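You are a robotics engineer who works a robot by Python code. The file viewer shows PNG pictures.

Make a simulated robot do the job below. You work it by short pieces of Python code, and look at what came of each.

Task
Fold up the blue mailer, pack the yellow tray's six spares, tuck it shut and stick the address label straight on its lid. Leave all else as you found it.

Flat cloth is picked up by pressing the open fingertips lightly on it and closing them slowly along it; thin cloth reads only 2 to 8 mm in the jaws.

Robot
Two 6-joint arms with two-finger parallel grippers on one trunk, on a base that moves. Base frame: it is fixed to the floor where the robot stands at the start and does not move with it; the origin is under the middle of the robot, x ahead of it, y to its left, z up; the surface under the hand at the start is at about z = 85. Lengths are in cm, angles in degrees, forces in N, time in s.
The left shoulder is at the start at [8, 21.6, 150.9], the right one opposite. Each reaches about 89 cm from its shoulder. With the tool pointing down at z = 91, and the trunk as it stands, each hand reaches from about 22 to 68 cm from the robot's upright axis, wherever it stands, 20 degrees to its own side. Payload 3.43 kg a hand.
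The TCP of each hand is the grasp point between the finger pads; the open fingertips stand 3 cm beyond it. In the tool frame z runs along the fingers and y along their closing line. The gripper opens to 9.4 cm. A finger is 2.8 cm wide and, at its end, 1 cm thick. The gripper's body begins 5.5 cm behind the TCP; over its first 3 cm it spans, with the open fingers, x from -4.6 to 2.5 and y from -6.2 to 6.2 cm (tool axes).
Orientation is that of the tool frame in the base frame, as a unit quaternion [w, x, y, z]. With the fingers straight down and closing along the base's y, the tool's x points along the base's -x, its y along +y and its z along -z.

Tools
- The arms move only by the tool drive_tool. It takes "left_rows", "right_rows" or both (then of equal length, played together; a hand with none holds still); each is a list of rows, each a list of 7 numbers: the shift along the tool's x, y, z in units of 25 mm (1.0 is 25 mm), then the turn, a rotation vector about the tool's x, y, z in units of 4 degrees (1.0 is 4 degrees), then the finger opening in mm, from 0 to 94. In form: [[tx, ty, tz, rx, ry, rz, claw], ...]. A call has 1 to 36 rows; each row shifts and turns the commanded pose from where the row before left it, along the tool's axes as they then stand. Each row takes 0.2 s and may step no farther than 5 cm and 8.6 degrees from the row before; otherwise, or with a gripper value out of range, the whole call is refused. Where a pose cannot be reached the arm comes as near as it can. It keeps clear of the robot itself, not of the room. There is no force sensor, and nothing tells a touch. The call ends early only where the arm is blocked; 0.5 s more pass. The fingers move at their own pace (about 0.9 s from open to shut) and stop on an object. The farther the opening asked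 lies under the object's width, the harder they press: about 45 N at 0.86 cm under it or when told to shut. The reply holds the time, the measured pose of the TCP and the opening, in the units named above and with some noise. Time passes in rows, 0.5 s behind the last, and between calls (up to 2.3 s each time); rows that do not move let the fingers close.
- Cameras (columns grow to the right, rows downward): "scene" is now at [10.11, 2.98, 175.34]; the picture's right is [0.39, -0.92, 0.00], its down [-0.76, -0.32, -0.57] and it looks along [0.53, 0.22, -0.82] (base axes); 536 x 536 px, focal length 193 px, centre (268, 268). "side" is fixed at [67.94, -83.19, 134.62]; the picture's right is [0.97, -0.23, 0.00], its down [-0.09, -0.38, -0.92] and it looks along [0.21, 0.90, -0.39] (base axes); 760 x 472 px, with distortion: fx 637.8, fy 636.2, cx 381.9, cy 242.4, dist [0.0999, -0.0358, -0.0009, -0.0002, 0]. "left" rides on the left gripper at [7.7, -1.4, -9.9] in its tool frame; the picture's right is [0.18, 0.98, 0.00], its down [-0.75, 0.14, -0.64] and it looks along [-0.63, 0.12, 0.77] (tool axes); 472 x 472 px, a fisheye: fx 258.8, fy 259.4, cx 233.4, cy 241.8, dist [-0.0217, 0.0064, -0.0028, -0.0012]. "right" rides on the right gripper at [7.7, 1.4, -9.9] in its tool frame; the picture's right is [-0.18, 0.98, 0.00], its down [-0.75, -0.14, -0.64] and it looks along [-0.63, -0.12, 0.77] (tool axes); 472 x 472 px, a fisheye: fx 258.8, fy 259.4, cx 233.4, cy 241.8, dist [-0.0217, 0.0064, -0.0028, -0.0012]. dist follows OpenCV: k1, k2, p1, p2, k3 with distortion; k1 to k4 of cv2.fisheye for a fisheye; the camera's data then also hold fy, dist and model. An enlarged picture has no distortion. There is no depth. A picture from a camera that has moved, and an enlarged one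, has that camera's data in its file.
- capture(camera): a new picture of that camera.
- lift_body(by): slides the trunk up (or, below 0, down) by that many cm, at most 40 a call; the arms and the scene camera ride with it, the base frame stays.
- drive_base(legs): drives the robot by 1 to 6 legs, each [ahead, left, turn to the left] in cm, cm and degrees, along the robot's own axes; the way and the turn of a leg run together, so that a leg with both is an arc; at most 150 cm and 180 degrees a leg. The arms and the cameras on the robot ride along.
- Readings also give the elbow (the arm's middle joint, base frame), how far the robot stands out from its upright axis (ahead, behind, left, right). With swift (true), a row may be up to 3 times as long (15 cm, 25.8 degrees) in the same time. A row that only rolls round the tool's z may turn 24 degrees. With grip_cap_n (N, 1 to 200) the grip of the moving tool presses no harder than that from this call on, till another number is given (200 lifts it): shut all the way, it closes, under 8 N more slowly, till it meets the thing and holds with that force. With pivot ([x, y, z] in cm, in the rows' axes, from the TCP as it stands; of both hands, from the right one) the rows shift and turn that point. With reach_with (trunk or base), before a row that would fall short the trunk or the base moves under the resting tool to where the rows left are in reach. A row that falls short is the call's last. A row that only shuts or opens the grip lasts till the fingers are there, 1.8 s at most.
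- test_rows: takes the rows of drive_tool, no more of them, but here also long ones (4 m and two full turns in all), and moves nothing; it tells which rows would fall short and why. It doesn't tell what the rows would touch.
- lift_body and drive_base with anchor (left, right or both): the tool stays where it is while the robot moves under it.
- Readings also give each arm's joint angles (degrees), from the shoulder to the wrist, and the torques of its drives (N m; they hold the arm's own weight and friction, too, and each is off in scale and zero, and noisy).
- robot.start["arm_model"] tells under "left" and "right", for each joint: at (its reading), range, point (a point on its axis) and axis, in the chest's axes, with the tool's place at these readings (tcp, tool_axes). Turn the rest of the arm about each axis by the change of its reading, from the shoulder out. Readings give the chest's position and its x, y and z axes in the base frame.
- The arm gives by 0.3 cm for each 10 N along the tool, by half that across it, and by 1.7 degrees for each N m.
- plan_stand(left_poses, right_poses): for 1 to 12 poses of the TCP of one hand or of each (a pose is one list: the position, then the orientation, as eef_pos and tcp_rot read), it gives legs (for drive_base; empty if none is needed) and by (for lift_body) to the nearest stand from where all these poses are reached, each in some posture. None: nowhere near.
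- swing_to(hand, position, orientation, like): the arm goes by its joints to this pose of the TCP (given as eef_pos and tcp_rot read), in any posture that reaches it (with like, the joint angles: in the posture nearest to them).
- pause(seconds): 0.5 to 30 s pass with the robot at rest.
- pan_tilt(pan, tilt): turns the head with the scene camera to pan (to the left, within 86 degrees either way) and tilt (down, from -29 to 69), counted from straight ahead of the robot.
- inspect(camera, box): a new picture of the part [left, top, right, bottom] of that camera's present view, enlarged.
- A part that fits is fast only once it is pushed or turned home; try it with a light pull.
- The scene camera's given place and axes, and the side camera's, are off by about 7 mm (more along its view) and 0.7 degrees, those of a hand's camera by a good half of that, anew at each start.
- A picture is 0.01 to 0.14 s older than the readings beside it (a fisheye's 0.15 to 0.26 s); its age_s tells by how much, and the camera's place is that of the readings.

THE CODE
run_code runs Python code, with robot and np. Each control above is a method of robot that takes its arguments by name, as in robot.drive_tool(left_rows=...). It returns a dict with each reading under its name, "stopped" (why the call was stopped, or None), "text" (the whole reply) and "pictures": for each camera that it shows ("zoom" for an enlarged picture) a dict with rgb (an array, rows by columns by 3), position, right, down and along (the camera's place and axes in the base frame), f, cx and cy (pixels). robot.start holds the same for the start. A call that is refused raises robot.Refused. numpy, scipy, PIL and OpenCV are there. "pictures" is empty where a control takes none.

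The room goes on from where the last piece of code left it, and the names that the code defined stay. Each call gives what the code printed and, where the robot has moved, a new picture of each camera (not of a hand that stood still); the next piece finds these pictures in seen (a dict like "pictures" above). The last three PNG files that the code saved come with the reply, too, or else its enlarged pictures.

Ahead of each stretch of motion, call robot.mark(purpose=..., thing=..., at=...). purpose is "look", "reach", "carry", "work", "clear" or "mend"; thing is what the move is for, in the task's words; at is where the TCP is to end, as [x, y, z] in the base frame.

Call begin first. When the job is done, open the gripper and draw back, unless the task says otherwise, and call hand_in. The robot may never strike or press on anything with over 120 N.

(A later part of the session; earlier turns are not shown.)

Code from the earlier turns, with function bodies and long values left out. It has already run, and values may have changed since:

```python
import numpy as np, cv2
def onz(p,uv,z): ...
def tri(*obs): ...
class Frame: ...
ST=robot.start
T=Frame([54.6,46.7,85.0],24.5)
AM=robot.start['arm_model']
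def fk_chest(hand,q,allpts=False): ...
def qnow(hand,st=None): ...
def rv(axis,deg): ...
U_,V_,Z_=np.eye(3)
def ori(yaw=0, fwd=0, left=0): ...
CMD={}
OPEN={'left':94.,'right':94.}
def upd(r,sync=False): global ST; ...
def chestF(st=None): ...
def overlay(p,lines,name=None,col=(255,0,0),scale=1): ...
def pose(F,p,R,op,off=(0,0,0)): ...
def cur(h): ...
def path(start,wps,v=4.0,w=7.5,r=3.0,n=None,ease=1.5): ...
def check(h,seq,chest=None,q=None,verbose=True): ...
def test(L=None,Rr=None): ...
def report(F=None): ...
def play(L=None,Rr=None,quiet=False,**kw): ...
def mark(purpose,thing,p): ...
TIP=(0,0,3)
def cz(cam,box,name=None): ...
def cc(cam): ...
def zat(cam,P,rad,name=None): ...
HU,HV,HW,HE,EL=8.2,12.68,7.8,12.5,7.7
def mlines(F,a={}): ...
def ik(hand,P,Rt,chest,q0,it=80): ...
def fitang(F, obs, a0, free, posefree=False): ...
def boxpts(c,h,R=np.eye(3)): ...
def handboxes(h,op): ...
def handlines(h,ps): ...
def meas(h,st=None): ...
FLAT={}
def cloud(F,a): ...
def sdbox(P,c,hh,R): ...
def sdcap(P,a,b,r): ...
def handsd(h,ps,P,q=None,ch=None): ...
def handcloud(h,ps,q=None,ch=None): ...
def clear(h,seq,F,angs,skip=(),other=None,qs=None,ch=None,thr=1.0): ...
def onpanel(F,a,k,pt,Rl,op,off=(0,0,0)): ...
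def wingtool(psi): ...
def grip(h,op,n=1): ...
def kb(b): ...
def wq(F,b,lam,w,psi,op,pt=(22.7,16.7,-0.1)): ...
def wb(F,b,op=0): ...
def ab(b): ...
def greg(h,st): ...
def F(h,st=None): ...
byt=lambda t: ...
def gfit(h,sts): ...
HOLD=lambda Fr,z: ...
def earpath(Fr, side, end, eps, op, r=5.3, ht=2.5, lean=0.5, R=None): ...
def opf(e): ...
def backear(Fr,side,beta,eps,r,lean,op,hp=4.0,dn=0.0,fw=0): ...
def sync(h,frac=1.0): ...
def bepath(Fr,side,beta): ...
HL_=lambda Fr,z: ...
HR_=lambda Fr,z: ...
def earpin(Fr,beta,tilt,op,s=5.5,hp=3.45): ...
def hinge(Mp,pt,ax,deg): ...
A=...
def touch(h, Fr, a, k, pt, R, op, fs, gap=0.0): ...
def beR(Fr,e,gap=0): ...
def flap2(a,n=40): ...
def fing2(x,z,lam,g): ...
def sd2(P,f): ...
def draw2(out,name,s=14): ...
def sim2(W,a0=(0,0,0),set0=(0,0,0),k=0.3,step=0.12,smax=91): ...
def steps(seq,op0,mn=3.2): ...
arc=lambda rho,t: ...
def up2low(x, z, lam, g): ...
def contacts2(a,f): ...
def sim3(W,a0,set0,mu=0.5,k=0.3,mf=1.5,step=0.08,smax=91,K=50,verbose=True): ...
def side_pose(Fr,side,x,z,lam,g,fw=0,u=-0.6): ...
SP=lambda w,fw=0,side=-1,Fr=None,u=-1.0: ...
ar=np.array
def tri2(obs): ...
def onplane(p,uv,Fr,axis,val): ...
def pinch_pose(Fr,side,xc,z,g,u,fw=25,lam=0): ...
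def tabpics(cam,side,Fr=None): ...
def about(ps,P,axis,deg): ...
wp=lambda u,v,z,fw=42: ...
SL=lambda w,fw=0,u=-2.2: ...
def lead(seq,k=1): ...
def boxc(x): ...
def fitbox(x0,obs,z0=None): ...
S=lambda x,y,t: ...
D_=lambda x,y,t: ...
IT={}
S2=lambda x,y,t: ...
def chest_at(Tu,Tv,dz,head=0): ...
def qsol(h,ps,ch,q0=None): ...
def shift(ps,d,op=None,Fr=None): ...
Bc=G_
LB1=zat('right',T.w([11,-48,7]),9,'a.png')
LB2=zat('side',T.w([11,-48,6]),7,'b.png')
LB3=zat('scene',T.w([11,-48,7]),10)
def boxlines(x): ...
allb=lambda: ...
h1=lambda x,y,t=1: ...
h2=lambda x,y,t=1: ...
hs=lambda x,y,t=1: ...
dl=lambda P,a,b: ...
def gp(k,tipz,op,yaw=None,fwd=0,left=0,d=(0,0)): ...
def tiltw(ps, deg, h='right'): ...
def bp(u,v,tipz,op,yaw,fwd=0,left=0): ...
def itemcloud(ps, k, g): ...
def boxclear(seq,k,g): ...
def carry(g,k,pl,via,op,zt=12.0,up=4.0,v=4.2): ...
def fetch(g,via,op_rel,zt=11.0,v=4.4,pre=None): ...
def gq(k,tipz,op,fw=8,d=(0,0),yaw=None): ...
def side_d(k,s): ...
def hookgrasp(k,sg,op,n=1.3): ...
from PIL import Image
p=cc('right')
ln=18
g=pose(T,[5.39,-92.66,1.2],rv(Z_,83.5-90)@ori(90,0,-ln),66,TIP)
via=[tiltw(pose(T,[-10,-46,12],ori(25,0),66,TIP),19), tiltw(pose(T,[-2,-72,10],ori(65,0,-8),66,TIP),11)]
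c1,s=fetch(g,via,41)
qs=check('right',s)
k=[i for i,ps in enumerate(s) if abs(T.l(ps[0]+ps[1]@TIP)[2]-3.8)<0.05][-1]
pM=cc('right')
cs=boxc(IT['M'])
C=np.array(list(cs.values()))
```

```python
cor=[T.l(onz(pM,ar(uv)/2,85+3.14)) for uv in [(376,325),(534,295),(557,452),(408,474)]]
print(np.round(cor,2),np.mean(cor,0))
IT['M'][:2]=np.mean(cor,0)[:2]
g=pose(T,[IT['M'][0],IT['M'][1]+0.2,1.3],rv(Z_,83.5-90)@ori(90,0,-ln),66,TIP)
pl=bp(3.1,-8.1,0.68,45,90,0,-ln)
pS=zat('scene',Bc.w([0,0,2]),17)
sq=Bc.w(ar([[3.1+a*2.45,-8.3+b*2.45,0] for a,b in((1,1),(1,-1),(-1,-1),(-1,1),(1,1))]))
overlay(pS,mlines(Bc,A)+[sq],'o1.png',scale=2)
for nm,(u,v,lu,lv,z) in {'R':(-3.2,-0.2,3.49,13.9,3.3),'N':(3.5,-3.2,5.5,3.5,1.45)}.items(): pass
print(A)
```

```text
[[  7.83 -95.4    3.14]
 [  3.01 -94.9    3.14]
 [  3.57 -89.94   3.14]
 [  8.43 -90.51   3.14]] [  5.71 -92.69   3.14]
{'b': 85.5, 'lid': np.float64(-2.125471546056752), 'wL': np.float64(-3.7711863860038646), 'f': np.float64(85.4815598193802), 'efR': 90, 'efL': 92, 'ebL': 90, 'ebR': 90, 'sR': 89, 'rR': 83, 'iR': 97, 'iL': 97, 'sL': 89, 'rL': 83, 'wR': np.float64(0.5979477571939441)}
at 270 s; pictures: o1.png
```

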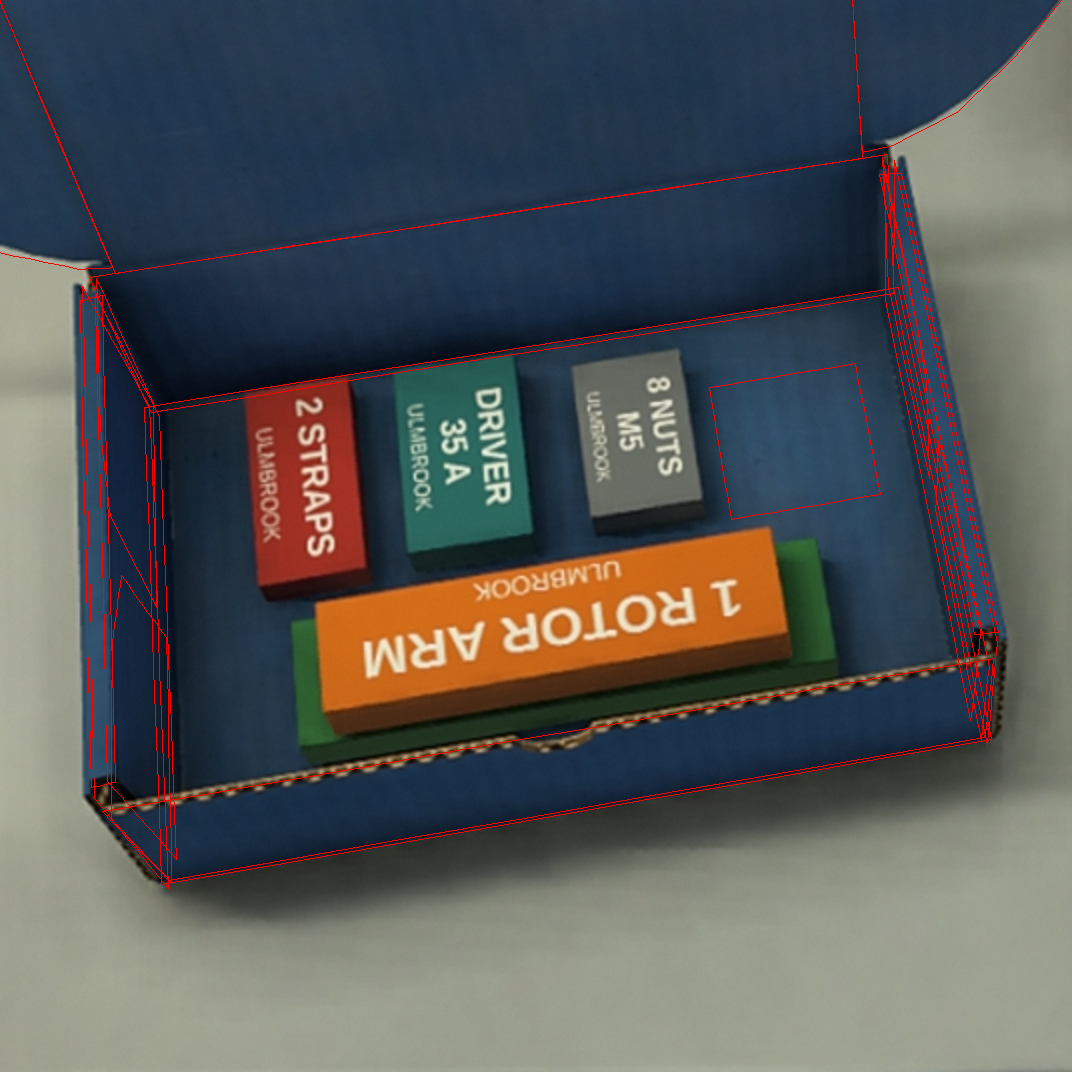

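```python
pl=bp(3.0,-7.75,0.68,45,90,0,-ln)
down=path(cur('right'),[g],v=1.5,ease=1)
_c=dict(CMD); _o=dict(OPEN)
CMD['right']=(g[0],g[1]); OPEN['right']=45
via=[tiltw(pose(T,[-4,-72,11],ori(86,0,-10),45,TIP),10), tiltw(pose(T,[-8,-48,12.5],ori(92,0,-14),45,TIP),20),tiltw(bp(0.8,-8,11.6,45,90,0,-ln),14)]
sC=carry(g,'M',pl,via,45)
CMD.update(_c); OPEN.update(_o)
qs=check('right',down+sC)
clear('right',down+sC,Bc,A,qs=qs); boxclear(sC,'M',g)
test(None,down+sC)
for i,(ps,q) in enumerate(zip(down+sC,qs)): print(i,Bc.l(ps[0]+ps[1]@TIP).round(1),T.l(ps[0]+ps[1]@TIP).round(1),q.round(0))
```

```text
right rows 26 ik err 0.01 margin 3 jump 18 lowest(elbow/wrist/cam) 13.2 q end [ -38.   29.   62.  -16. -100.  -63.]
right clearance {'bench': (0.6, 25), ('lid', 'rail'): (0.6, 25), ('lid', 'house'): (0.5, 25), ('base', 'tip+'): (0.3, 25), ('base', 'tip-'): (0.3, 25), ('b', 'rail'): (0.6, 25)}
item clearance {'rR': (1.7, 17), 'iR': (1.5, 22), 'ebR': (2.0, 22)}
every row is in reach
0 [  2.6 -68.    2.9] [  5.5 -92.6   3.2] [  27.   46.   37.  -17.  -77. -107.]
1 [  2.8 -67.9   1.6] [  5.6 -92.5   1.9] [  26.   48.   30.  -18.  -73. -105.]
2 [  2.9 -67.9   1. ] [  5.7 -92.5   1.3] [  26.   49.   26.  -18.  -70. -105.]
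3 [  2.9 -67.9   2.3] [  5.7 -92.5   2.7] [  26.   47.   33.  -18.  -75. -106.]
4 [  2.4 -66.2   5.3] [  5.  -90.9   5.6] [  26.   40.   51.  -16.  -85. -109.]
5 [  1.5 -62.5   6.4] [  3.4 -87.4   6.7] [  24.   33.   67.  -15.  -92. -109.]
6 [  0.5 -58.7   7.4] [  1.8 -83.8   7.7] [  21.   27.   79.  -14.  -97. -108.]
7 [ -0.5 -54.9   8.4] [  0.2 -80.3   8.8] [  19.   21.   89.  -13. -101. -107.]
8 [ -1.5 -51.1   9.5] [ -1.5 -76.7   9.8] [  16.   17.   98.  -12. -104. -105.]
9 [ -2.4 -47.3  10.4] [ -3.  -73.1  10.7] [  13.   13.  106.  -11. -106. -102.]
10 [ -2.7 -43.2  10.9] [ -3.9 -69.2  11.3] [   8.   10.  111.  -11. -108.  -98.]
11 [ -2.6 -39.2  11.2] [ -4.5 -65.1  11.5] [   2.    8.  114.  -12. -108.  -94.]
12 [ -2.5 -35.1  11.4] [ -5.1 -61.1  11.8] [  -3.    6.  116.  -12. -109.  -89.]
13 [ -2.4 -31.   11.7] [ -5.7 -57.1  12. ] [  -9.    5.  118.  -13. -109.  -84.]
14 [ -2.3 -27.   12. ] [ -6.3 -53.   12.3] [ -16.    5.  118.  -14. -109.  -79.]
15 [ -2.1 -22.9  12.2] [ -6.8 -49.   12.5] [ -22.    5.  118.  -16. -109.  -74.]
16 [ -1.5 -18.9  12.2] [ -6.8 -44.9  12.5] [ -28.    8.  115.  -17. -110.  -71.]
17 [ -0.5 -15.   12. ] [ -6.5 -40.9  12.3] [ -33.   12.  109.  -18. -111.  -69.]
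18 [  0.6 -11.1  11.8] [ -6.1 -36.9  12.1] [ -37.   16.  103.  -18. -111.  -67.]
19 [ 2.1 -7.8 11.3] [ -5.1 -33.4  11.6] [ -39.   22.   93.  -18. -112.  -66.]
20 [ 3.2 -7.7  8.2] [ -4.1 -33.1   8.5] [ -38.   27.   80.  -17. -110.  -66.]
21 [ 3.1 -7.7  4.5] [ -4.2 -33.2   4.8] [ -38.   28.   71.  -17. -106.  -65.]
22 [ 3.  -7.7  3.2] [ -4.3 -33.2   3.5] [ -38.   29.   67.  -16. -104.  -64.]
23 [ 3.  -7.7  2.6] [ -4.3 -33.2   2.9] [ -38.   29.   66.  -16. -103.  -64.]
24 [ 3.  -7.7  1.3] [ -4.3 -33.2   1.6] [ -38.   29.   63.  -16. -101.  -63.]
25 [ 3.  -7.7  0.7] [ -4.3 -33.2   1. ] [ -38.   29.   62.  -16. -100.  -63.]
at 270 s; pictures: scene, side
```

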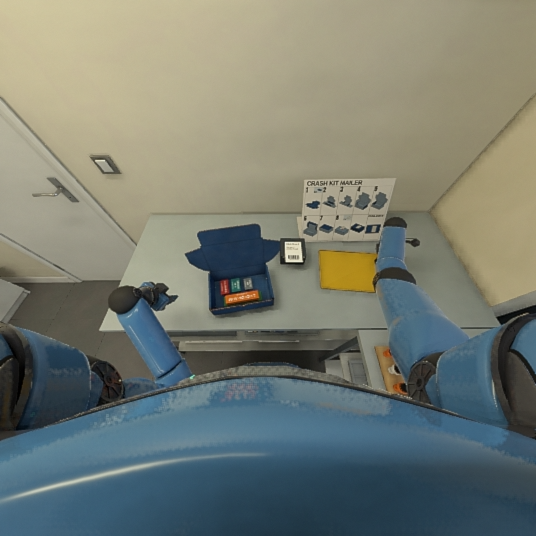

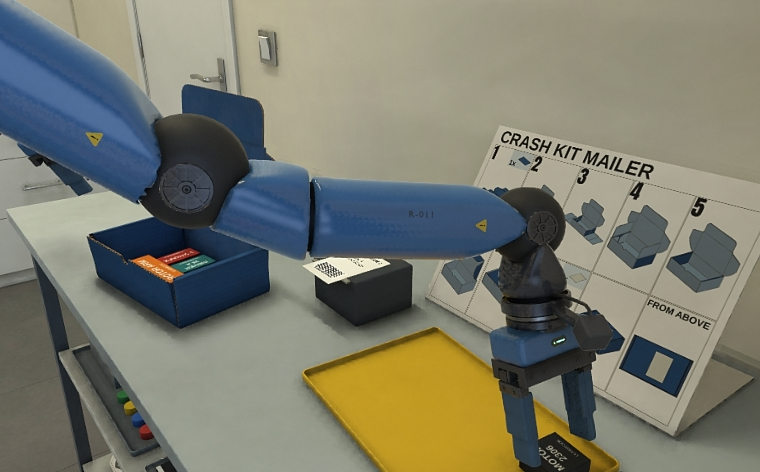

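```python
play(None,down,quiet=True); play(None,grip('right',45),quiet=True); print(ST['right_opening'])
if 4.5<ST['right_opening']<5.2:
    mark('carry','motor spare',pl); play(None,sC); print(F('right'))
p=cc('right')
```

```text
4.88
left at [-15.26  -0.22  14.58] meas-cmd [ 0.14 -0.18 -0.03] rot err 0.1 open 3.81 tq [0.23, 4.51, 0.31, 4.62, 0.42, 0.61, -0.1]
right at [ -4.33 -32.25   4.13] meas-cmd [0.09 0.04 0.29] rot err 0.2 open 4.88 tq [1.14, 17.66, -0.94, 5.1, 0.09, -0.32, 0.12]
t 277.4 chest z 140.96
[ 0.59 -0.83  2.36]
at 277 s; pictures: scene, right, side
```

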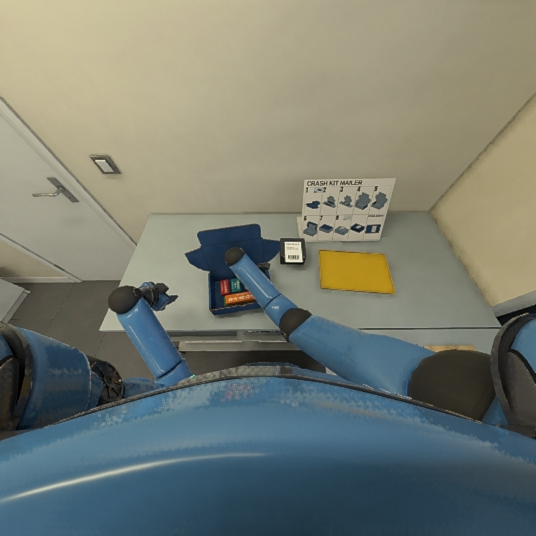

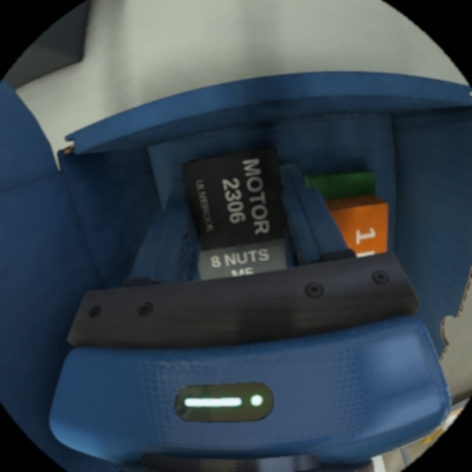

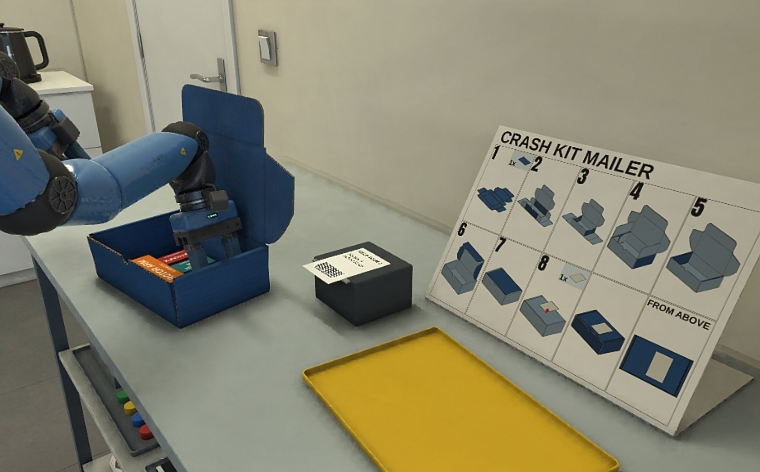

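```python
print({k:(v.shape,v[:,2].min()) for k,v in FLAT.items()}); print(HU,HV,HW,HE)
def wingpose(s,a,h=10.3,dl=5.3,op=30,Fr=None,inc=0):
    n='L' if s>0 else 'R'
    z=ar([-1.,0,0]); x=ar([0,s,0.]); Rl=np.c_[x,np.cross(z,x),z]
    Rl=rv(Z_,s*inc)@Rl
    return onpanel(Fr or Bc,a,'w'+n,[16+h,s*(11.7+dl),-0.15],Rl,op,TIP)
chU=Frame(chestF().o+ar([0,0,9.9]),chestF().deg) if hasattr(chestF(),'deg') else None
print(chestF().o,chU.o)
angs=[]
for t in np.linspace(0,1,10): a=dict(A); a['wL']=A['wL']+(98-A['wL'])*t; a['wR']=A['wR']+(98-A['wR'])*t; a['lid']=A['lid']+18*t*t; angs.append(a)
for t in np.linspace(0,1,8)[1:]: a=dict(angs[9]); a['lid']=angs[9]['lid']+(56-angs[9]['lid'])*t; angs.append(a)
for h,s in (('left',1),('right',-1)):
    seq=[wingpose(s,a,op=6.3) for a in angs]
    q,e,m=qsol(h,seq[0],chU,qnow(h)); print(h,q.round(0),e,m)
    qs=check(h,seq,chU,q); print(np.round(qs,0)[::4])
    clear(h,seq,Bc,angs,skip=('wL','wR'),qs=qs,ch=chU)
    print([Bc.l(p[0]).round(1) for p in seq[::4]])
```

```text
{'base': ((886, 4), np.float64(-0.15)), 'f': ((490, 4), np.float64(-0.15)), 'b': ((490, 4), np.float64(-0.15)), 'lid': ((802, 4), np.float64(-0.15)), 't': ((415, 4), np.float64(-0.15)), 'efL': ((158, 4), np.float64(-0.15)), 'ebL': ((167, 4), np.float64(-0.15)), 'wL': ((237, 4), np.float64(-0.15)), 'sL': ((338, 4), np.float64(-0.15)), 'rL': ((108, 4), np.float64(-0.15)), 'iL': ((311, 4), np.float64(-0.15)), 'efR': ((157, 4), np.float64(-0.15)), 'ebR': ((167, 4), np.float64(-0.15)), 'wR': ((231, 4), np.float64(-0.15)), 'sR': ((338, 4), np.float64(-0.15)), 'rR': ((108, 4), np.float64(-0.15)), 'iR': ((310, 4), np.float64(-0.15))}
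8.2 12.68 7.8 12.5
[ 19.99  -9.97 140.96] [ 19.99  -9.97 150.86]
left [  10.   24.   86.   -0. -115.  -94.] 0.6380980906299241 0.0
left rows 17 ik err 1.67 margin 0 jump 13 lowest(elbow/wrist/cam) 9.5 q end [-11. -30. 112. -28. -36.  44.]
[[  10.   24.   86.   -0. -115.  -94.]
 [   8.   15.  100.    0. -115.  -47.]
 [   2.    3.  114.   -1. -109.    4.]
 [  -4.  -16.  122.   -6.  -78.   21.]
 [ -11.  -30.  112.  -28.  -36.   44.]]
left clearance {('t', 'plug'): (0.2, 9), 'bench': (9.0, 16), ('rL', 'tip+'): (0.7, 16), ('iL', 'tip+'): (0.7, 16)}
[array([10.7, 17. , 20.8]), array([ 6. , 15.7, 21.1]), array([ 1.8, 12. , 20.1]), array([-2.2, 11. , 16.8]), array([-4.9, 11. , 11.8])]
right [ -19.   37.   63.    1. -107.  -80.] 0.0007687905878784288 7.817757822565042
right rows 17 ik err 0.01 margin 4 jump 13 lowest(elbow/wrist/cam) 9.5 q end [-43. -13. 101. -36. -47.  56.]
[[ -19.   37.   63.    1. -107.  -80.]
 [ -21.   28.   80.    1. -111.  -34.]
 [ -28.   17.   95.   -2. -105.   14.]
 [ -35.   -1.  107.  -12.  -81.   32.]
 [ -43.  -13.  101.  -36.  -47.   56.]]
right clearance {('t', 'plug'): (0.2, 9), 'bench': (9.0, 16), ('rR', 'tip-'): (0.7, 16), ('iR', 'tip-'): (0.7, 16)}
[array([ 10.3, -17. ,  20.8]), array([  5.9, -15.5,  21.1]), array([  1.8, -12. ,  20.1]), array([ -2.2, -11. ,  16.8]), array([ -4.9, -11. ,  11.8])]
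at 277 s; pictures: none, as the robot has not moved
```

```python
print([AM['left']['range'][i] for i in range(7)])
def wseq(n1=10,n2=8,wend=98,lend=56,l1=22,A0=None):
    A0=A0 or A; angs=[]
    for t in np.linspace(0,1,n1): a=dict(A0); a['wL']=A0['wL']+(wend-A0['wL'])*t; a['wR']=A0['wR']+(wend-A0['wR'])*t; a['lid']=A0['lid']+(l1-A0['lid'])*t; angs.append(a)
    for t in np.linspace(0,1,n2)[1:]: a=dict(angs[n1-1]); a['lid']=l1+(lend-l1)*t; angs.append(a)
    return angs
angs=wseq()
for inc,hh,dl in ((0,10.3,5.3),(8,10.3,5.0),(15,10.3,4.7),(-8,10.3,5.3)):
  print('inc',inc)
  for h,s in (('left',1),('right',-1)):
    seq=[wingpose(s,a,hh,dl,op=6.3,inc=inc) for a in angs]
    q,e,m=qsol(h,seq[0],chU,qnow(h)); print(h,q.round(1),round(e,2),m)
    qs=check(h,seq,chU,q); print(np.round(qs,0)[:8,4])
    clear(h,seq,Bc,angs,skip=('wL','wR'),qs=qs,ch=chU)
pS=zat('scene',Bc.w([8,0,16]),26); overlay(pS,mlines(Bc,A),'o1.png',scale=2)
pD=zat('side',Bc.w([8,0,18]),18); overlay(pD,mlines(Bc,A),'o2.png',scale=1.5)
pL=cc('left'); overlay(pL,mlines(Bc,A),'o3.png',scale=2)
```

```text
[[-107.0, 107.0], [-66.0, 124.0], [0.0, 0.0], [2.0, 147.0], [-164.0, 164.0], [-115.0, 115.0], [-172.0, 172.0]]
inc 0
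left [  10.    24.    85.7   -0.  -115.   -94.1] 0.64 0.0
left rows 17 ik err 0.64 margin 0 jump 13 lowest(elbow/wrist/cam) 9.5 q end [-11. -30. 112. -28. -36.  44.]
[-115. -115. -115. -114. -112. -110. -107. -103.]
left clearance {('t', 'plug'): (0.2, 9), 'bench': (9.0, 16), ('rL', 'tip+'): (0.7, 16), ('iL', 'tip+'): (0.7, 16)}
right [ -18.6   37.3   63.4    1.1 -107.2  -80.2] 0.0 7.817757822565042
right rows 17 ik err 0.01 margin 6 jump 13 lowest(elbow/wrist/cam) 9.5 q end [-43. -13. 101. -36. -47.  56.]
[-107. -108. -109. -108. -107. -106. -103. -101.]
right clearance {('t', 'plug'): (0.2, 9), 'bench': (9.0, 16), ('rR', 'tip-'): (0.7, 16), ('iR', 'tip-'): (0.7, 16)}
inc 8
left [  13.4   24.3   84.7    8.4 -115.   -93.8] 0.7 0.0
left rows 17 ik err 0.70 margin 0 jump 15 lowest(elbow/wrist/cam) 7.5 q end [-15. -31. 108. -48. -30.  65.]
[-115. -115. -113. -111. -107. -103.  -99.  -94.]
left clearance {'bench': (9.1, 16), ('rL', 'tip+'): (0.8, 16), ('iL', 'tip+'): (0.8, 16)}
right [ -15.6   36.3   64.6    9.  -106.4  -80.9] 0.0 8.568341440655317
right rows 17 ik err 0.01 margin 8 jump 14 lowest(elbow/wrist/cam) 7.5 q end [-46. -14.  97. -51. -42.  71.]
[-106. -107. -106. -104. -102.  -99.  -96.  -93.]
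right clearance {'bench': (8.8, 16), ('rR', 'tip-'): (0.8, 16), ('iR', 'tip-'): (0.8, 16)}
inc 15
left [  16.3   24.6   83.1   15.6 -115.   -93.6] 0.59 0.0
left rows 17 ik err 0.59 margin 0 jump 19 lowest(elbow/wrist/cam) 5.7 q end [-18. -31. 104. -71. -29.  88.]
[-115. -114. -111. -107. -102.  -97.  -91.  -85.]
left clearance {'bench': (9.3, 16), ('rL', 'tip+'): (1.0, 16), ('iL', 'tip+'): (1.0, 16)}
right [ -13.    35.7   64.7   15.9 -105.4  -81.6] 0.0 9.597864089629056
right rows 17 ik err 0.01 margin 10 jump 15 lowest(elbow/wrist/cam) 5.7 q end [-48. -14.  93. -66. -40.  86.]
[-105. -105. -103. -100.  -96.  -92.  -88.  -85.]
right clearance {'bench': (7.0, 16), ('rR', 'tip-'): (1.0, 16), ('iR', 'tip-'): (1.0, 16)}
inc -8
left [   6.1   23.7   85.8   -8.4 -115.   -94. ] 0.39 0.0
left rows 17 ik err 1.12 margin 0 jump 13 lowest(elbow/wrist/cam) 11.8 q end [ -7. -27. 115. -14. -47.  30.]
[-115. -115. -115. -115. -115. -115. -114. -111.]
left clearance {('t', 'plug'): (-1.2, 16), ('t', 'flange'): (0.5, 8), 'bench': (9.1, 16), ('t', 'house'): (0.1, 16), ('t', 'rail'): (0.5, 16), ('rL', 'tip+'): (0.8, 16), ('iL', 'tip+'): (0.8, 16)}
right [ -21.8   38.5   60.8   -6.7 -107.4  -79.3] 0.0 7.614195920599968
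right rows 17 ik err 0.01 margin 4 jump 12 lowest(elbow/wrist/cam) 11.8 q end [-40. -11. 103. -24. -55.  45.]
[-107. -109. -111. -111. -111. -111. -109. -107.]
right clearance {('t', 'plug'): (-1.2, 9), ('t', 'flange'): (0.5, 8), 'bench': (9.1, 16), ('t', 'house'): (0.1, 16), ('t', 'rail'): (0.5, 16), ('rR', 'tip-'): (0.8, 16), ('iR', 'tip-'): (0.8, 16)}
at 277 s; pictures: o1.png, o2.png, o3.png
```

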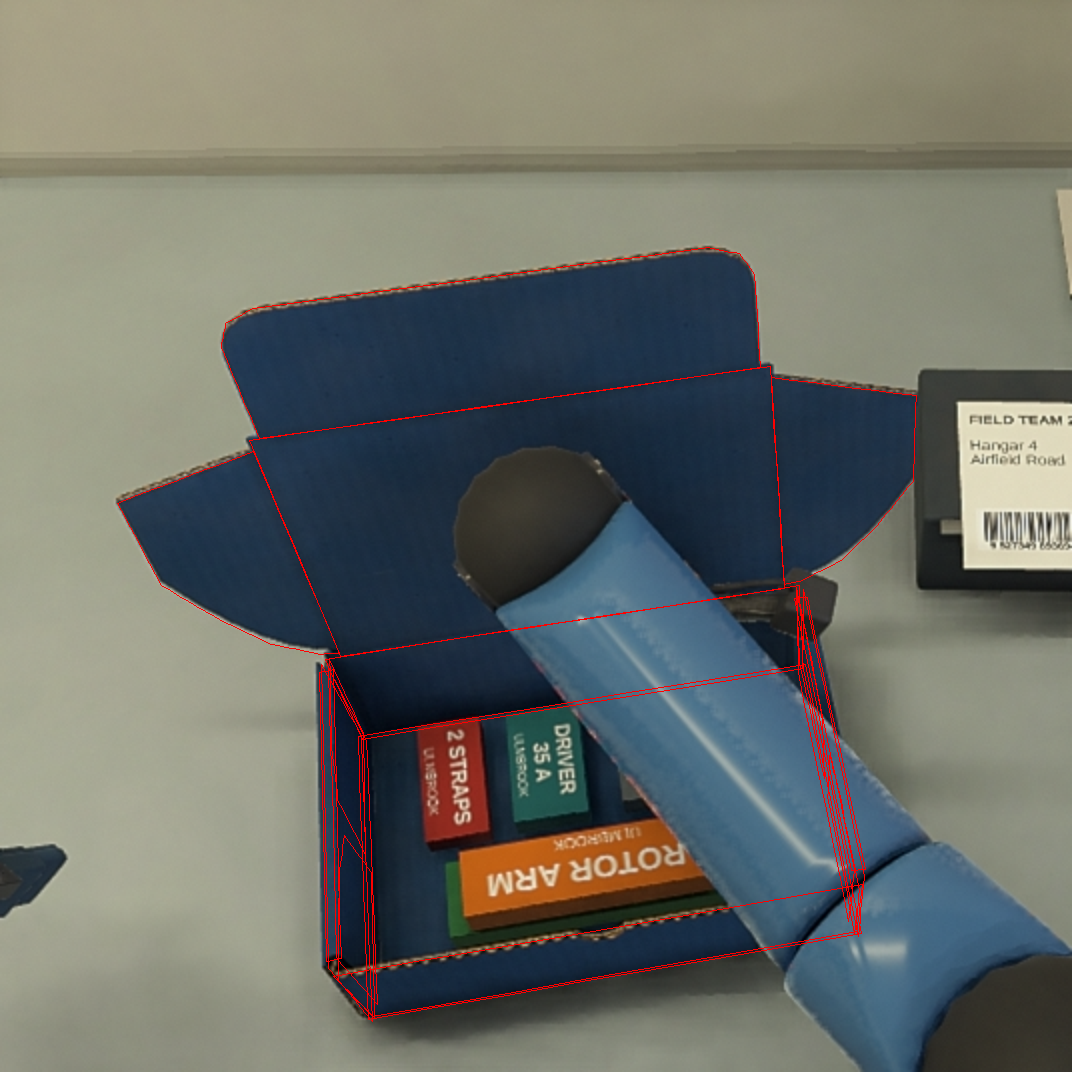

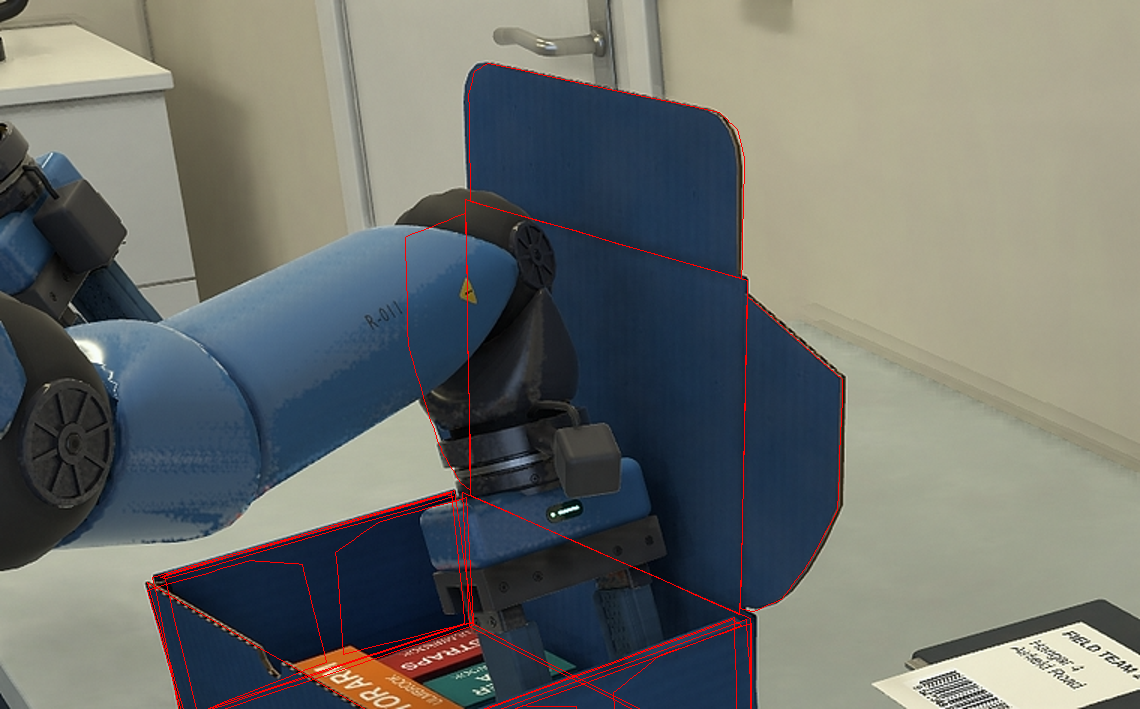

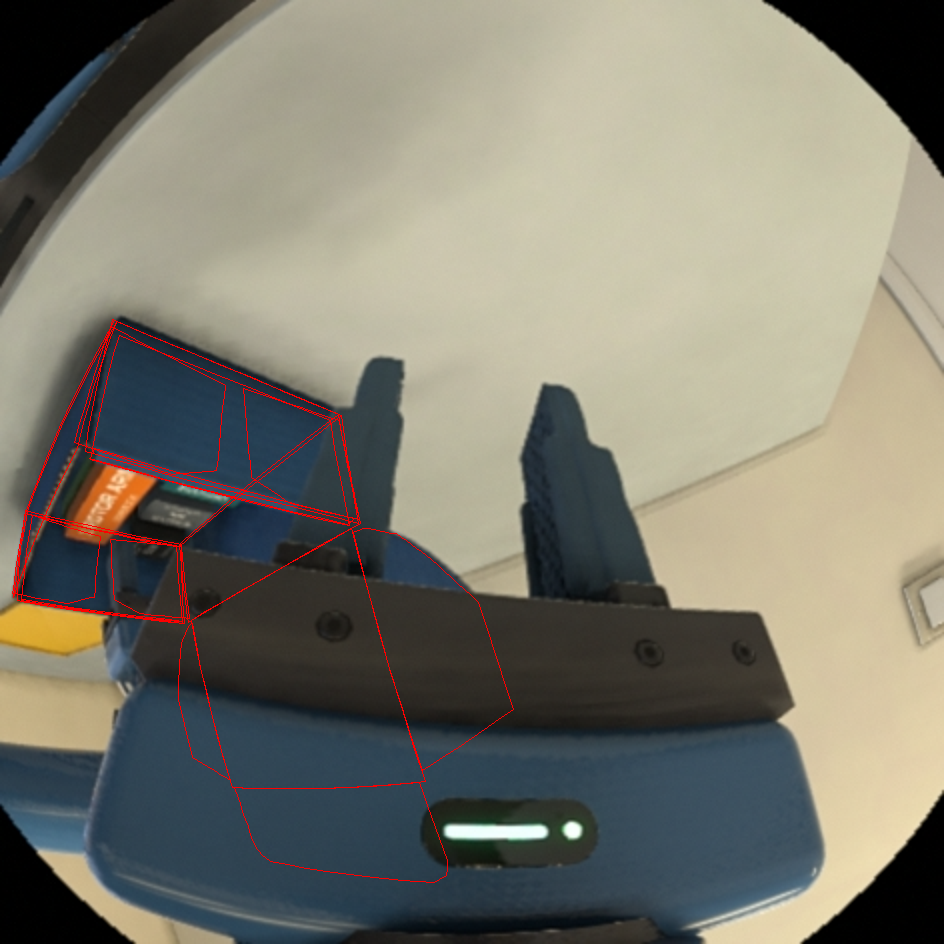

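```python
for nm,p in (('l1.png',LB1),('l2.png',LB2),('l3.png',LB3)):
    im=Image.fromarray(p['rgb']); print(im.size); im.resize((int(im.size[0]*1.5),int(im.size[1]*1.5)),Image.BICUBIC).save(nm)
```

```text
(472, 472)
(760, 473)
(536, 536)
at 277 s; pictures: l1.png, l2.png, l3.png
```

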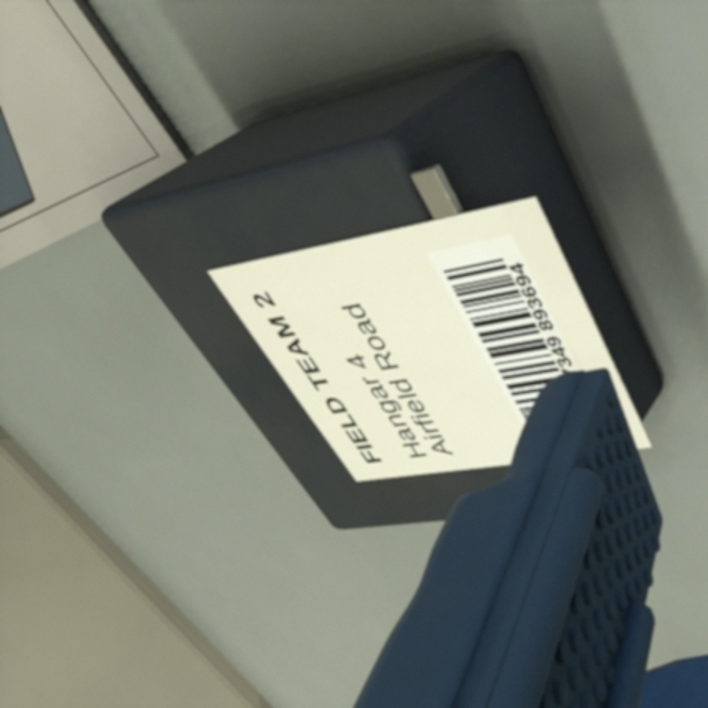

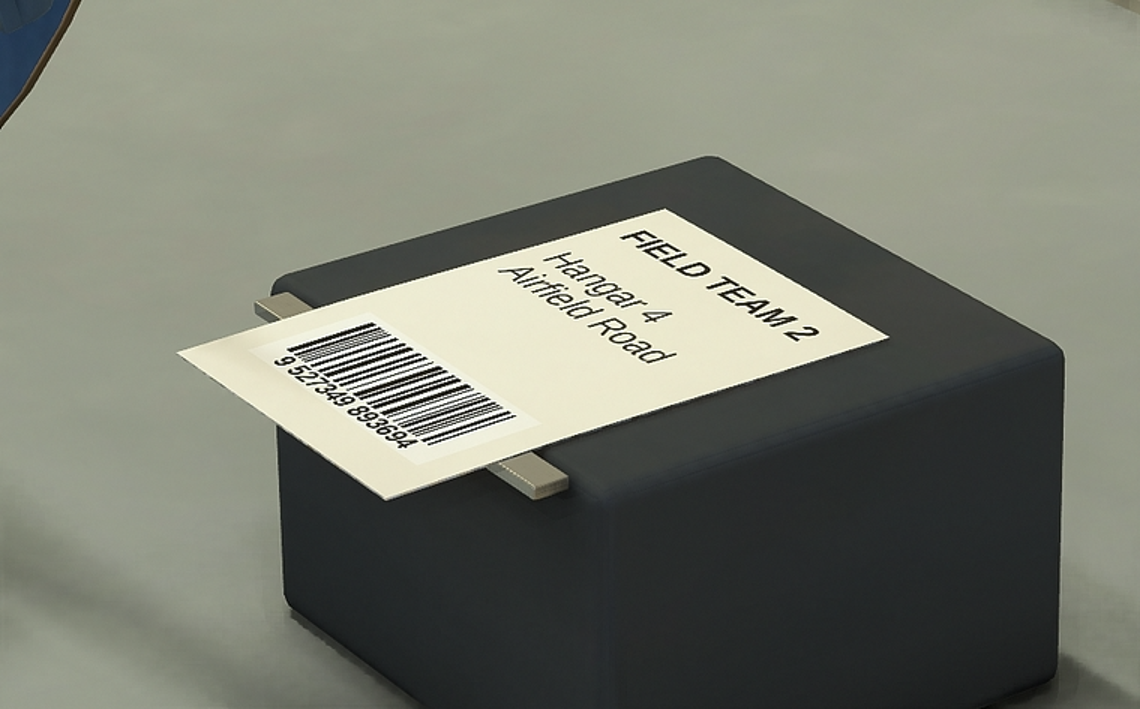

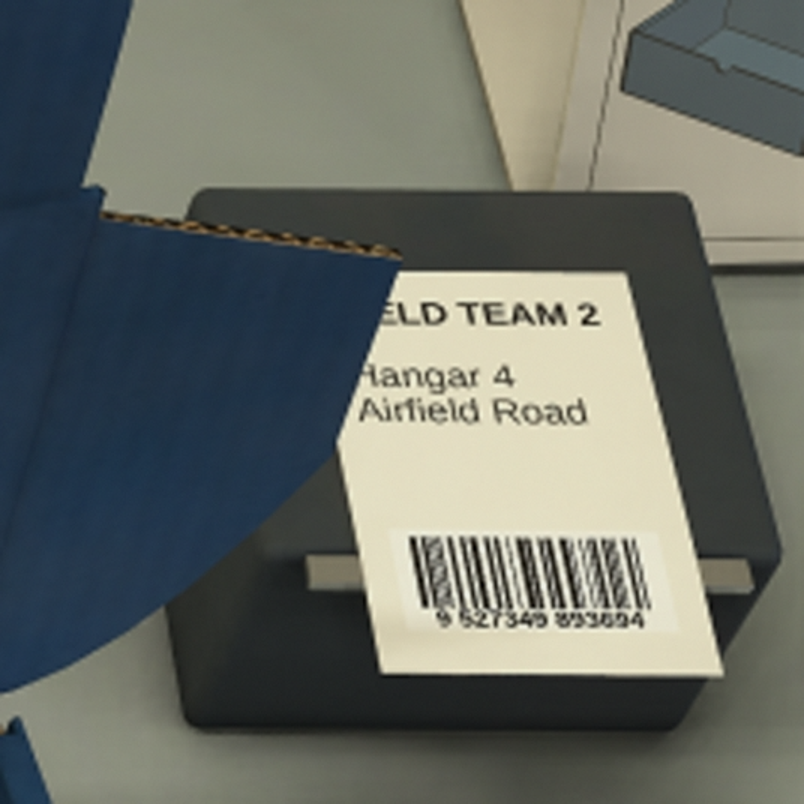

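```python
LB4=zat('scene',T.w([11,-47.5,7]),9)
Image.fromarray(LB4['rgb']).resize((1072,1072),Image.BICUBIC).save('l4.png')
f=lambda x,y,s=1.5:(ar([x,y])+0.5)/s-0.5
obs={'BR':[(LB1,f(208,271)),(LB2,f(889,337)),(LB3,f(626,272))],
     'FR':[(LB1,f(536,197)),(LB2,f(386,499)),(LB3,f(724,676))],
     'FL':[(LB1,f(650,447)),(LB2,f(177,352)),(LB3,f(380,674))],
     'BL':[(LB1,f(358,481)),(LB2,f(665,209))],
     'barR':[(LB1,f(440,165)),(LB2,f(535,486)),(LB3,f(754,588))]}
for k,o in obs.items():
    X,res=tri(*o); print(k,T.l(X),res)
```

```text
BR [ 14.53 -53.64   7.75] [0.15, 0.12, 0.07]
FR [  3.17 -53.42   7.63] [0.13, 0.08, 0.07]
FL [  3.37 -45.82   7.6 ] [0.11, 0.04, 0.07]
BL [ 14.93 -45.83   7.52] [0.06, 0.06]
barR [  5.52 -54.65   7.61] [0.05, 0.03, 0.04]
at 277 s; pictures: l4.png
```

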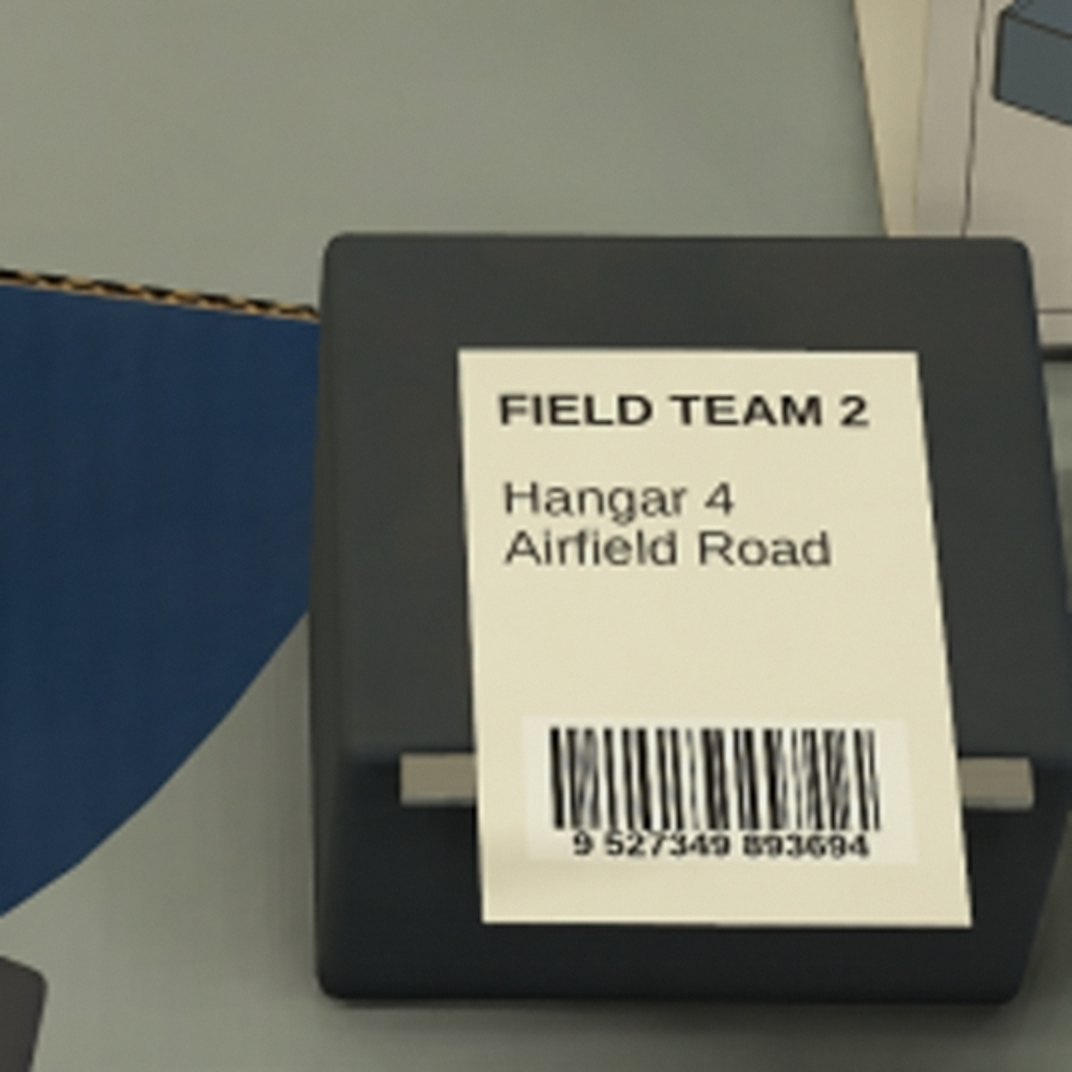

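```python
def hori(yaw,pitch,side):  # horizontal tool, closing line upright; side=+1: camera to the left, -1: to the right
    z=ar([1.,0,0]); x=ar([0,side,0.]); return rv(Z_,yaw)@rv(V_,pitch)@np.c_[x,np.cross(z,x),z]
tests={'tuck0':('right',bp(-6.5,1,22,28,0,28)),'tuck mid':('right',bp(-8.5,1,15,28,0,22)),'tuck end':('right',bp(-8.2,1,8.8,28,0,18)),'lidpress':('right',bp(-5,0,8,28,0,15)),
 'holder':('left',bp(-1,13.3,7.9,0,0,35,-15)),
 'pickR':('right',pose(T,[4.9,-49.65,7.62],hori(0,0,-1),20,TIP)),'pickR camL':('right',pose(T,[4.9,-49.65,7.62],hori(0,0,1),20,TIP)),
 'placeR':('right',pose(Bc,[-3.2,0,9.6],hori(0,10,-1),0,TIP)),'placeR camL':('right',pose(Bc,[-3.2,0,9.6],hori(0,10,1),0,TIP)),
 'leftpress':('left',bp(5,0,8,0,-60,10,-15))}
for nm,ch in (('up',chU),('now',chestF()),('back5',Frame(chU.o-5*T.R[:,0],chU.deg))):
    print(nm)
    for k,(h,ps) in tests.items():
        best=None
        for q0 in ([0,10,70,0,-80,0],[0,-20,90,0,40,90],[0,-20,90,0,40,-90],[-30,-20,90,-60,-40,0],[-30,-20,90,60,40,0]):
            q,e,m=ik(h,ps[0],ps[1],ch,ar(q0,float) if False else np.array(q0,float),200)
            if best is None or (e<0.05,m)>(best[1]<0.05,best[2]): best=(q,e,m)
        pts=ch.w(fk_chest(h,best[0],True)[2])
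        print('  ',k,best[0].round(0),round(best[1],2),round(best[2]),'elbow T',T.l(pts[2]).round(0))
cz('side',[500,250,690,410],'c1.png')
```

```text
up
   tuck0 [-56.   7. 113. -20. -99.  39.] 0.01 16 elbow T [-43. -52.  30.]
   tuck mid [-55.   4. 105. -16. -94.  43.] 0.0 21 elbow T [-43. -54.  30.]
   tuck end [-53.   5.  94. -12. -86.  43.] 0.0 29 elbow T [-43. -53.  30.]
   lidpress [-48.   9.  88.  -9. -85.  38.] 0.0 30 elbow T [-41. -52.  31.]
   holder [ 14. -22. 111.  18. -56.  -5.] 0.0 36 elbow T [-57. -18.  31.]
   pickR [ -18.    6.   46.   27.   42. -111.] 0.01 33 elbow T [-40. -57.  30.]
   pickR camL [-18.   6.  46.  28.  42.  69.] 0.01 33 elbow T [-40. -57.  30.]
   placeR [-66.  -1.  69. -93. -55.  21.] 0.0 41 elbow T [-46. -56.  30.]
   placeR camL [-66.  -1.  69.  87.  55.  21.] 0.0 41 elbow T [-46. -56.  30.]
   leftpress [ -6.   5.  93.  11. -84. -42.] 0.0 31 elbow T [-40. -16.  30.]
now
   tuck0 [ -56.   15.  122.  -22. -115.   32.] 0.39 0 elbow T [-40. -48.  22.]
   tuck mid [ -55.   10.  117.  -17. -110.   38.] 0.0 5 elbow T [-41. -51.  21.]
   tuck end [ -53.    8.  109.  -13. -103.   39.] 0.0 12 elbow T [-42. -52.  21.]
   lidpress [ -48.   12.  103.  -10. -102.   36.] 0.0 13 elbow T [-40. -51.  21.]
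   holder [ 14. -21. 129.  15. -73.   1.] 0.0 18 elbow T [-56. -18.  21.]
   pickR [ -18.   -6.   80. -129.  -23.   42.] 0.0 35 elbow T [-47. -59.  20.]
   pickR camL [-18.  -6.  80.  51.  23.  42.] 0.0 60 elbow T [-47. -59.  20.]
   placeR [-66.  -7.  93. -80. -56.  -3.] 0.0 41 elbow T [-47. -59.  20.]
   placeR camL [-66.  -7.  93. 100.  56.  -3.] 0.0 41 elbow T [-47. -59.  20.]
   leftpress [  -6.    7.  108.   12. -101.  -39.] 0.0 14 elbow T [-39. -17.  21.]
back5
   tuck0 [-50.  11. 108. -18. -96.  35.] 0.0 19 elbow T [-45. -51.  31.]
   tuck mid [-50.   9. 100. -14. -91.  38.] 0.0 24 elbow T [-46. -52.  31.]
   tuck end [-48.  10.  88. -11. -84.  38.] 0.0 31 elbow T [-45. -51.  31.]
   lidpress [-43.  15.  80.  -8. -83.  34.] 0.0 32 elbow T [-43. -50.  32.]
   holder [ 11. -14. 105.  16. -57.  -1.] 0.0 42 elbow T [-57. -17.  30.]
   pickR [ -15.   18.   28.   21.   46. -105.] 0.01 15 elbow T [-38. -55.  32.]
   pickR camL [-15.  18.  28.  21.  46.  75.] 0.0 15 elbow T [-38. -55.  32.]
   placeR [-58.   3.  64. -97. -48.  22.] 0.0 49 elbow T [-49. -54.  30.]
   placeR camL [-58.   3.  64.  83.  48.  22.] 0.0 49 elbow T [-49. -54.  30.]
   leftpress [ -6.  13.  83.  12. -82. -44.] 0.0 33 elbow T [-40. -17.  31.]
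at 277 s; pictures: c1.png
```

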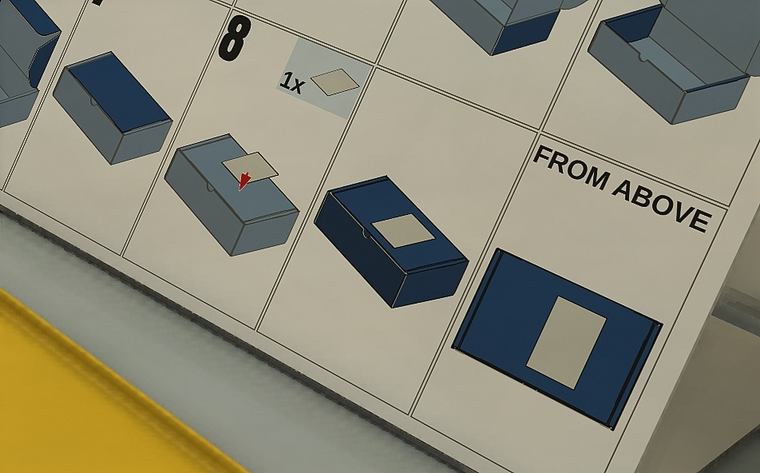

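```python
c=cur('right'); mark('clear','motor spare',shift(c,[0,0,9.9]))
play(None,grip('right',55),quiet=True)
r=robot.lift_body(by=9.8); upd(r,True); print(r['stopped']); report(Bc)
INC=6; HH=10.3; DL=5.1
def wp(s,a,op,dh=0,dd=0): return wingpose(s,a,HH+dh,DL+dd,op,inc=INC)
def pitchL(ps,deg): return about(ps,ps[0]+ps[1]@ar([0,0,1.5]),Bc.R[:,1],-deg)
gR=wp(-1,A,26); gL=pitchL(wp(1,A,26),4.5)
oR=shift(gR,[0,-5.2,0],Fr=Bc); oL=shift(gL,[0,5.2,0],Fr=Bc)
sR=path(cur('right'),[bp(2.6,-15,14.5,40,90,6,-6),shift(oR,[-4,-0.3,-0.3],Fr=Bc),oR,gR],v=3.8,w=8,r=2.2)
sL=path(cur('left'),[tiltw(shift(oL,[-6,1.2,0.3],Fr=Bc),7,'left'),tiltw(oL,1,'left'),gL],v=3.8,w=8,r=2.2)
n=max(len(sR),len(sL))
sR=steps(path(cur('right'),[bp(2.6,-15,14.5,40,90,6,-6),shift(oR,[-4,-0.3,-0.3],Fr=Bc),oR,gR],v=3.8,w=8,r=2.2,n=n),55)
sL=path(cur('left'),[tiltw(shift(oL,[-6,1.2,0.3],Fr=Bc),7,'left'),tiltw(oL,1,'left'),gL],v=3.8,w=8,r=2.2,n=n)
sL=[(p,R,26.) for p,R,o in sL]; sR=[(p,R,55. if i<1 else 26.) for i,(p,R,o) in enumerate(sR)]
for h,s in (('left',sL),('right',sR)):
    qs=check(h,s); clear(h,s,Bc,A,qs=qs,thr=1.5); print(np.round(qs)[:,4]); print([Bc.l(p+R@TIP).round(1) for p,R,o in s])
test(sL,sR)
```

```text
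None
left at [-2.33 26.67 24.04] meas-cmd [0. 0. 0.] rot err 0.0 open 3.81 tq [-0.07, 5.65, 0.38, 5.15, 0.26, 0.52, 0.0]
right at [ 3.11 -6.9  13.35] meas-cmd [0. 0. 0.] rot err 0.0 open 5.53 tq [1.44, 18.07, -0.7, 6.22, -0.34, -0.58, 0.09]
t 280.1 chest z 150.6
left rows 11 ik err 0.00 margin 1 jump 9 lowest(elbow/wrist/cam) 22.2 q end [  12.   22.   89.    6. -114.  -94.]
left clearance {'bench': (17.9, 10), ('wL', 'tip+'): (1.0, 9), ('wL', 'fin+'): (1.0, 9), ('wL', 'tip-'): (1.1, 10), ('wL', 'fin-'): (1.3, 10)}
[ -98. -101. -104. -107. -109. -111. -113. -114. -114. -114. -114.]
[array([-0.7, 26.3, 21.2]), array([ 0.1, 25.8, 20.8]), array([ 1. , 25.3, 20.3]), array([ 1.8, 24.8, 19.8]), array([ 2.7, 24.3, 19.3]), array([ 3.5, 23.9, 18.8]), array([ 4.7, 23.4, 18.3]), array([ 7.5, 22.6, 18. ]), array([10.3, 21.1, 17.8]), array([10.5, 17.9, 17.8]), array([10.5, 16.8, 17.8])]
right rows 11 ik err 0.01 margin 3 jump 9 lowest(elbow/wrist/cam) 24.6 q end [ -16.   37.   64.    7. -107.  -81.]
right clearance {'bench': (10.8, 0), ('wR', 'tip+'): (1.2, 10), ('wR', 'fin+'): (1.2, 10), ('wR', 'tip-'): (1.2, 10), ('wR', 'fin-'): (1.2, 10)}
[-101. -102. -103. -104. -107. -109. -112. -110. -108. -107. -107.]
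[array([ 3.1, -8.6, 10.9]), array([  2.9, -10.6,  12. ]), array([  2.8, -12.9,  13.3]), array([  2.9, -15.1,  14.5]), array([  3.7, -17.3,  15.4]), array([  4.6, -19.4,  16.3]), array([  5.8, -21.5,  17.2]), array([  8.2, -22.1,  17.7]), array([  9.9, -20.2,  17.9]), array([  9.9, -17.7,  17.9]), array([  9.9, -16.8,  17.9])]
every row is in reach
at 280 s; pictures: scene, right, left, side
```

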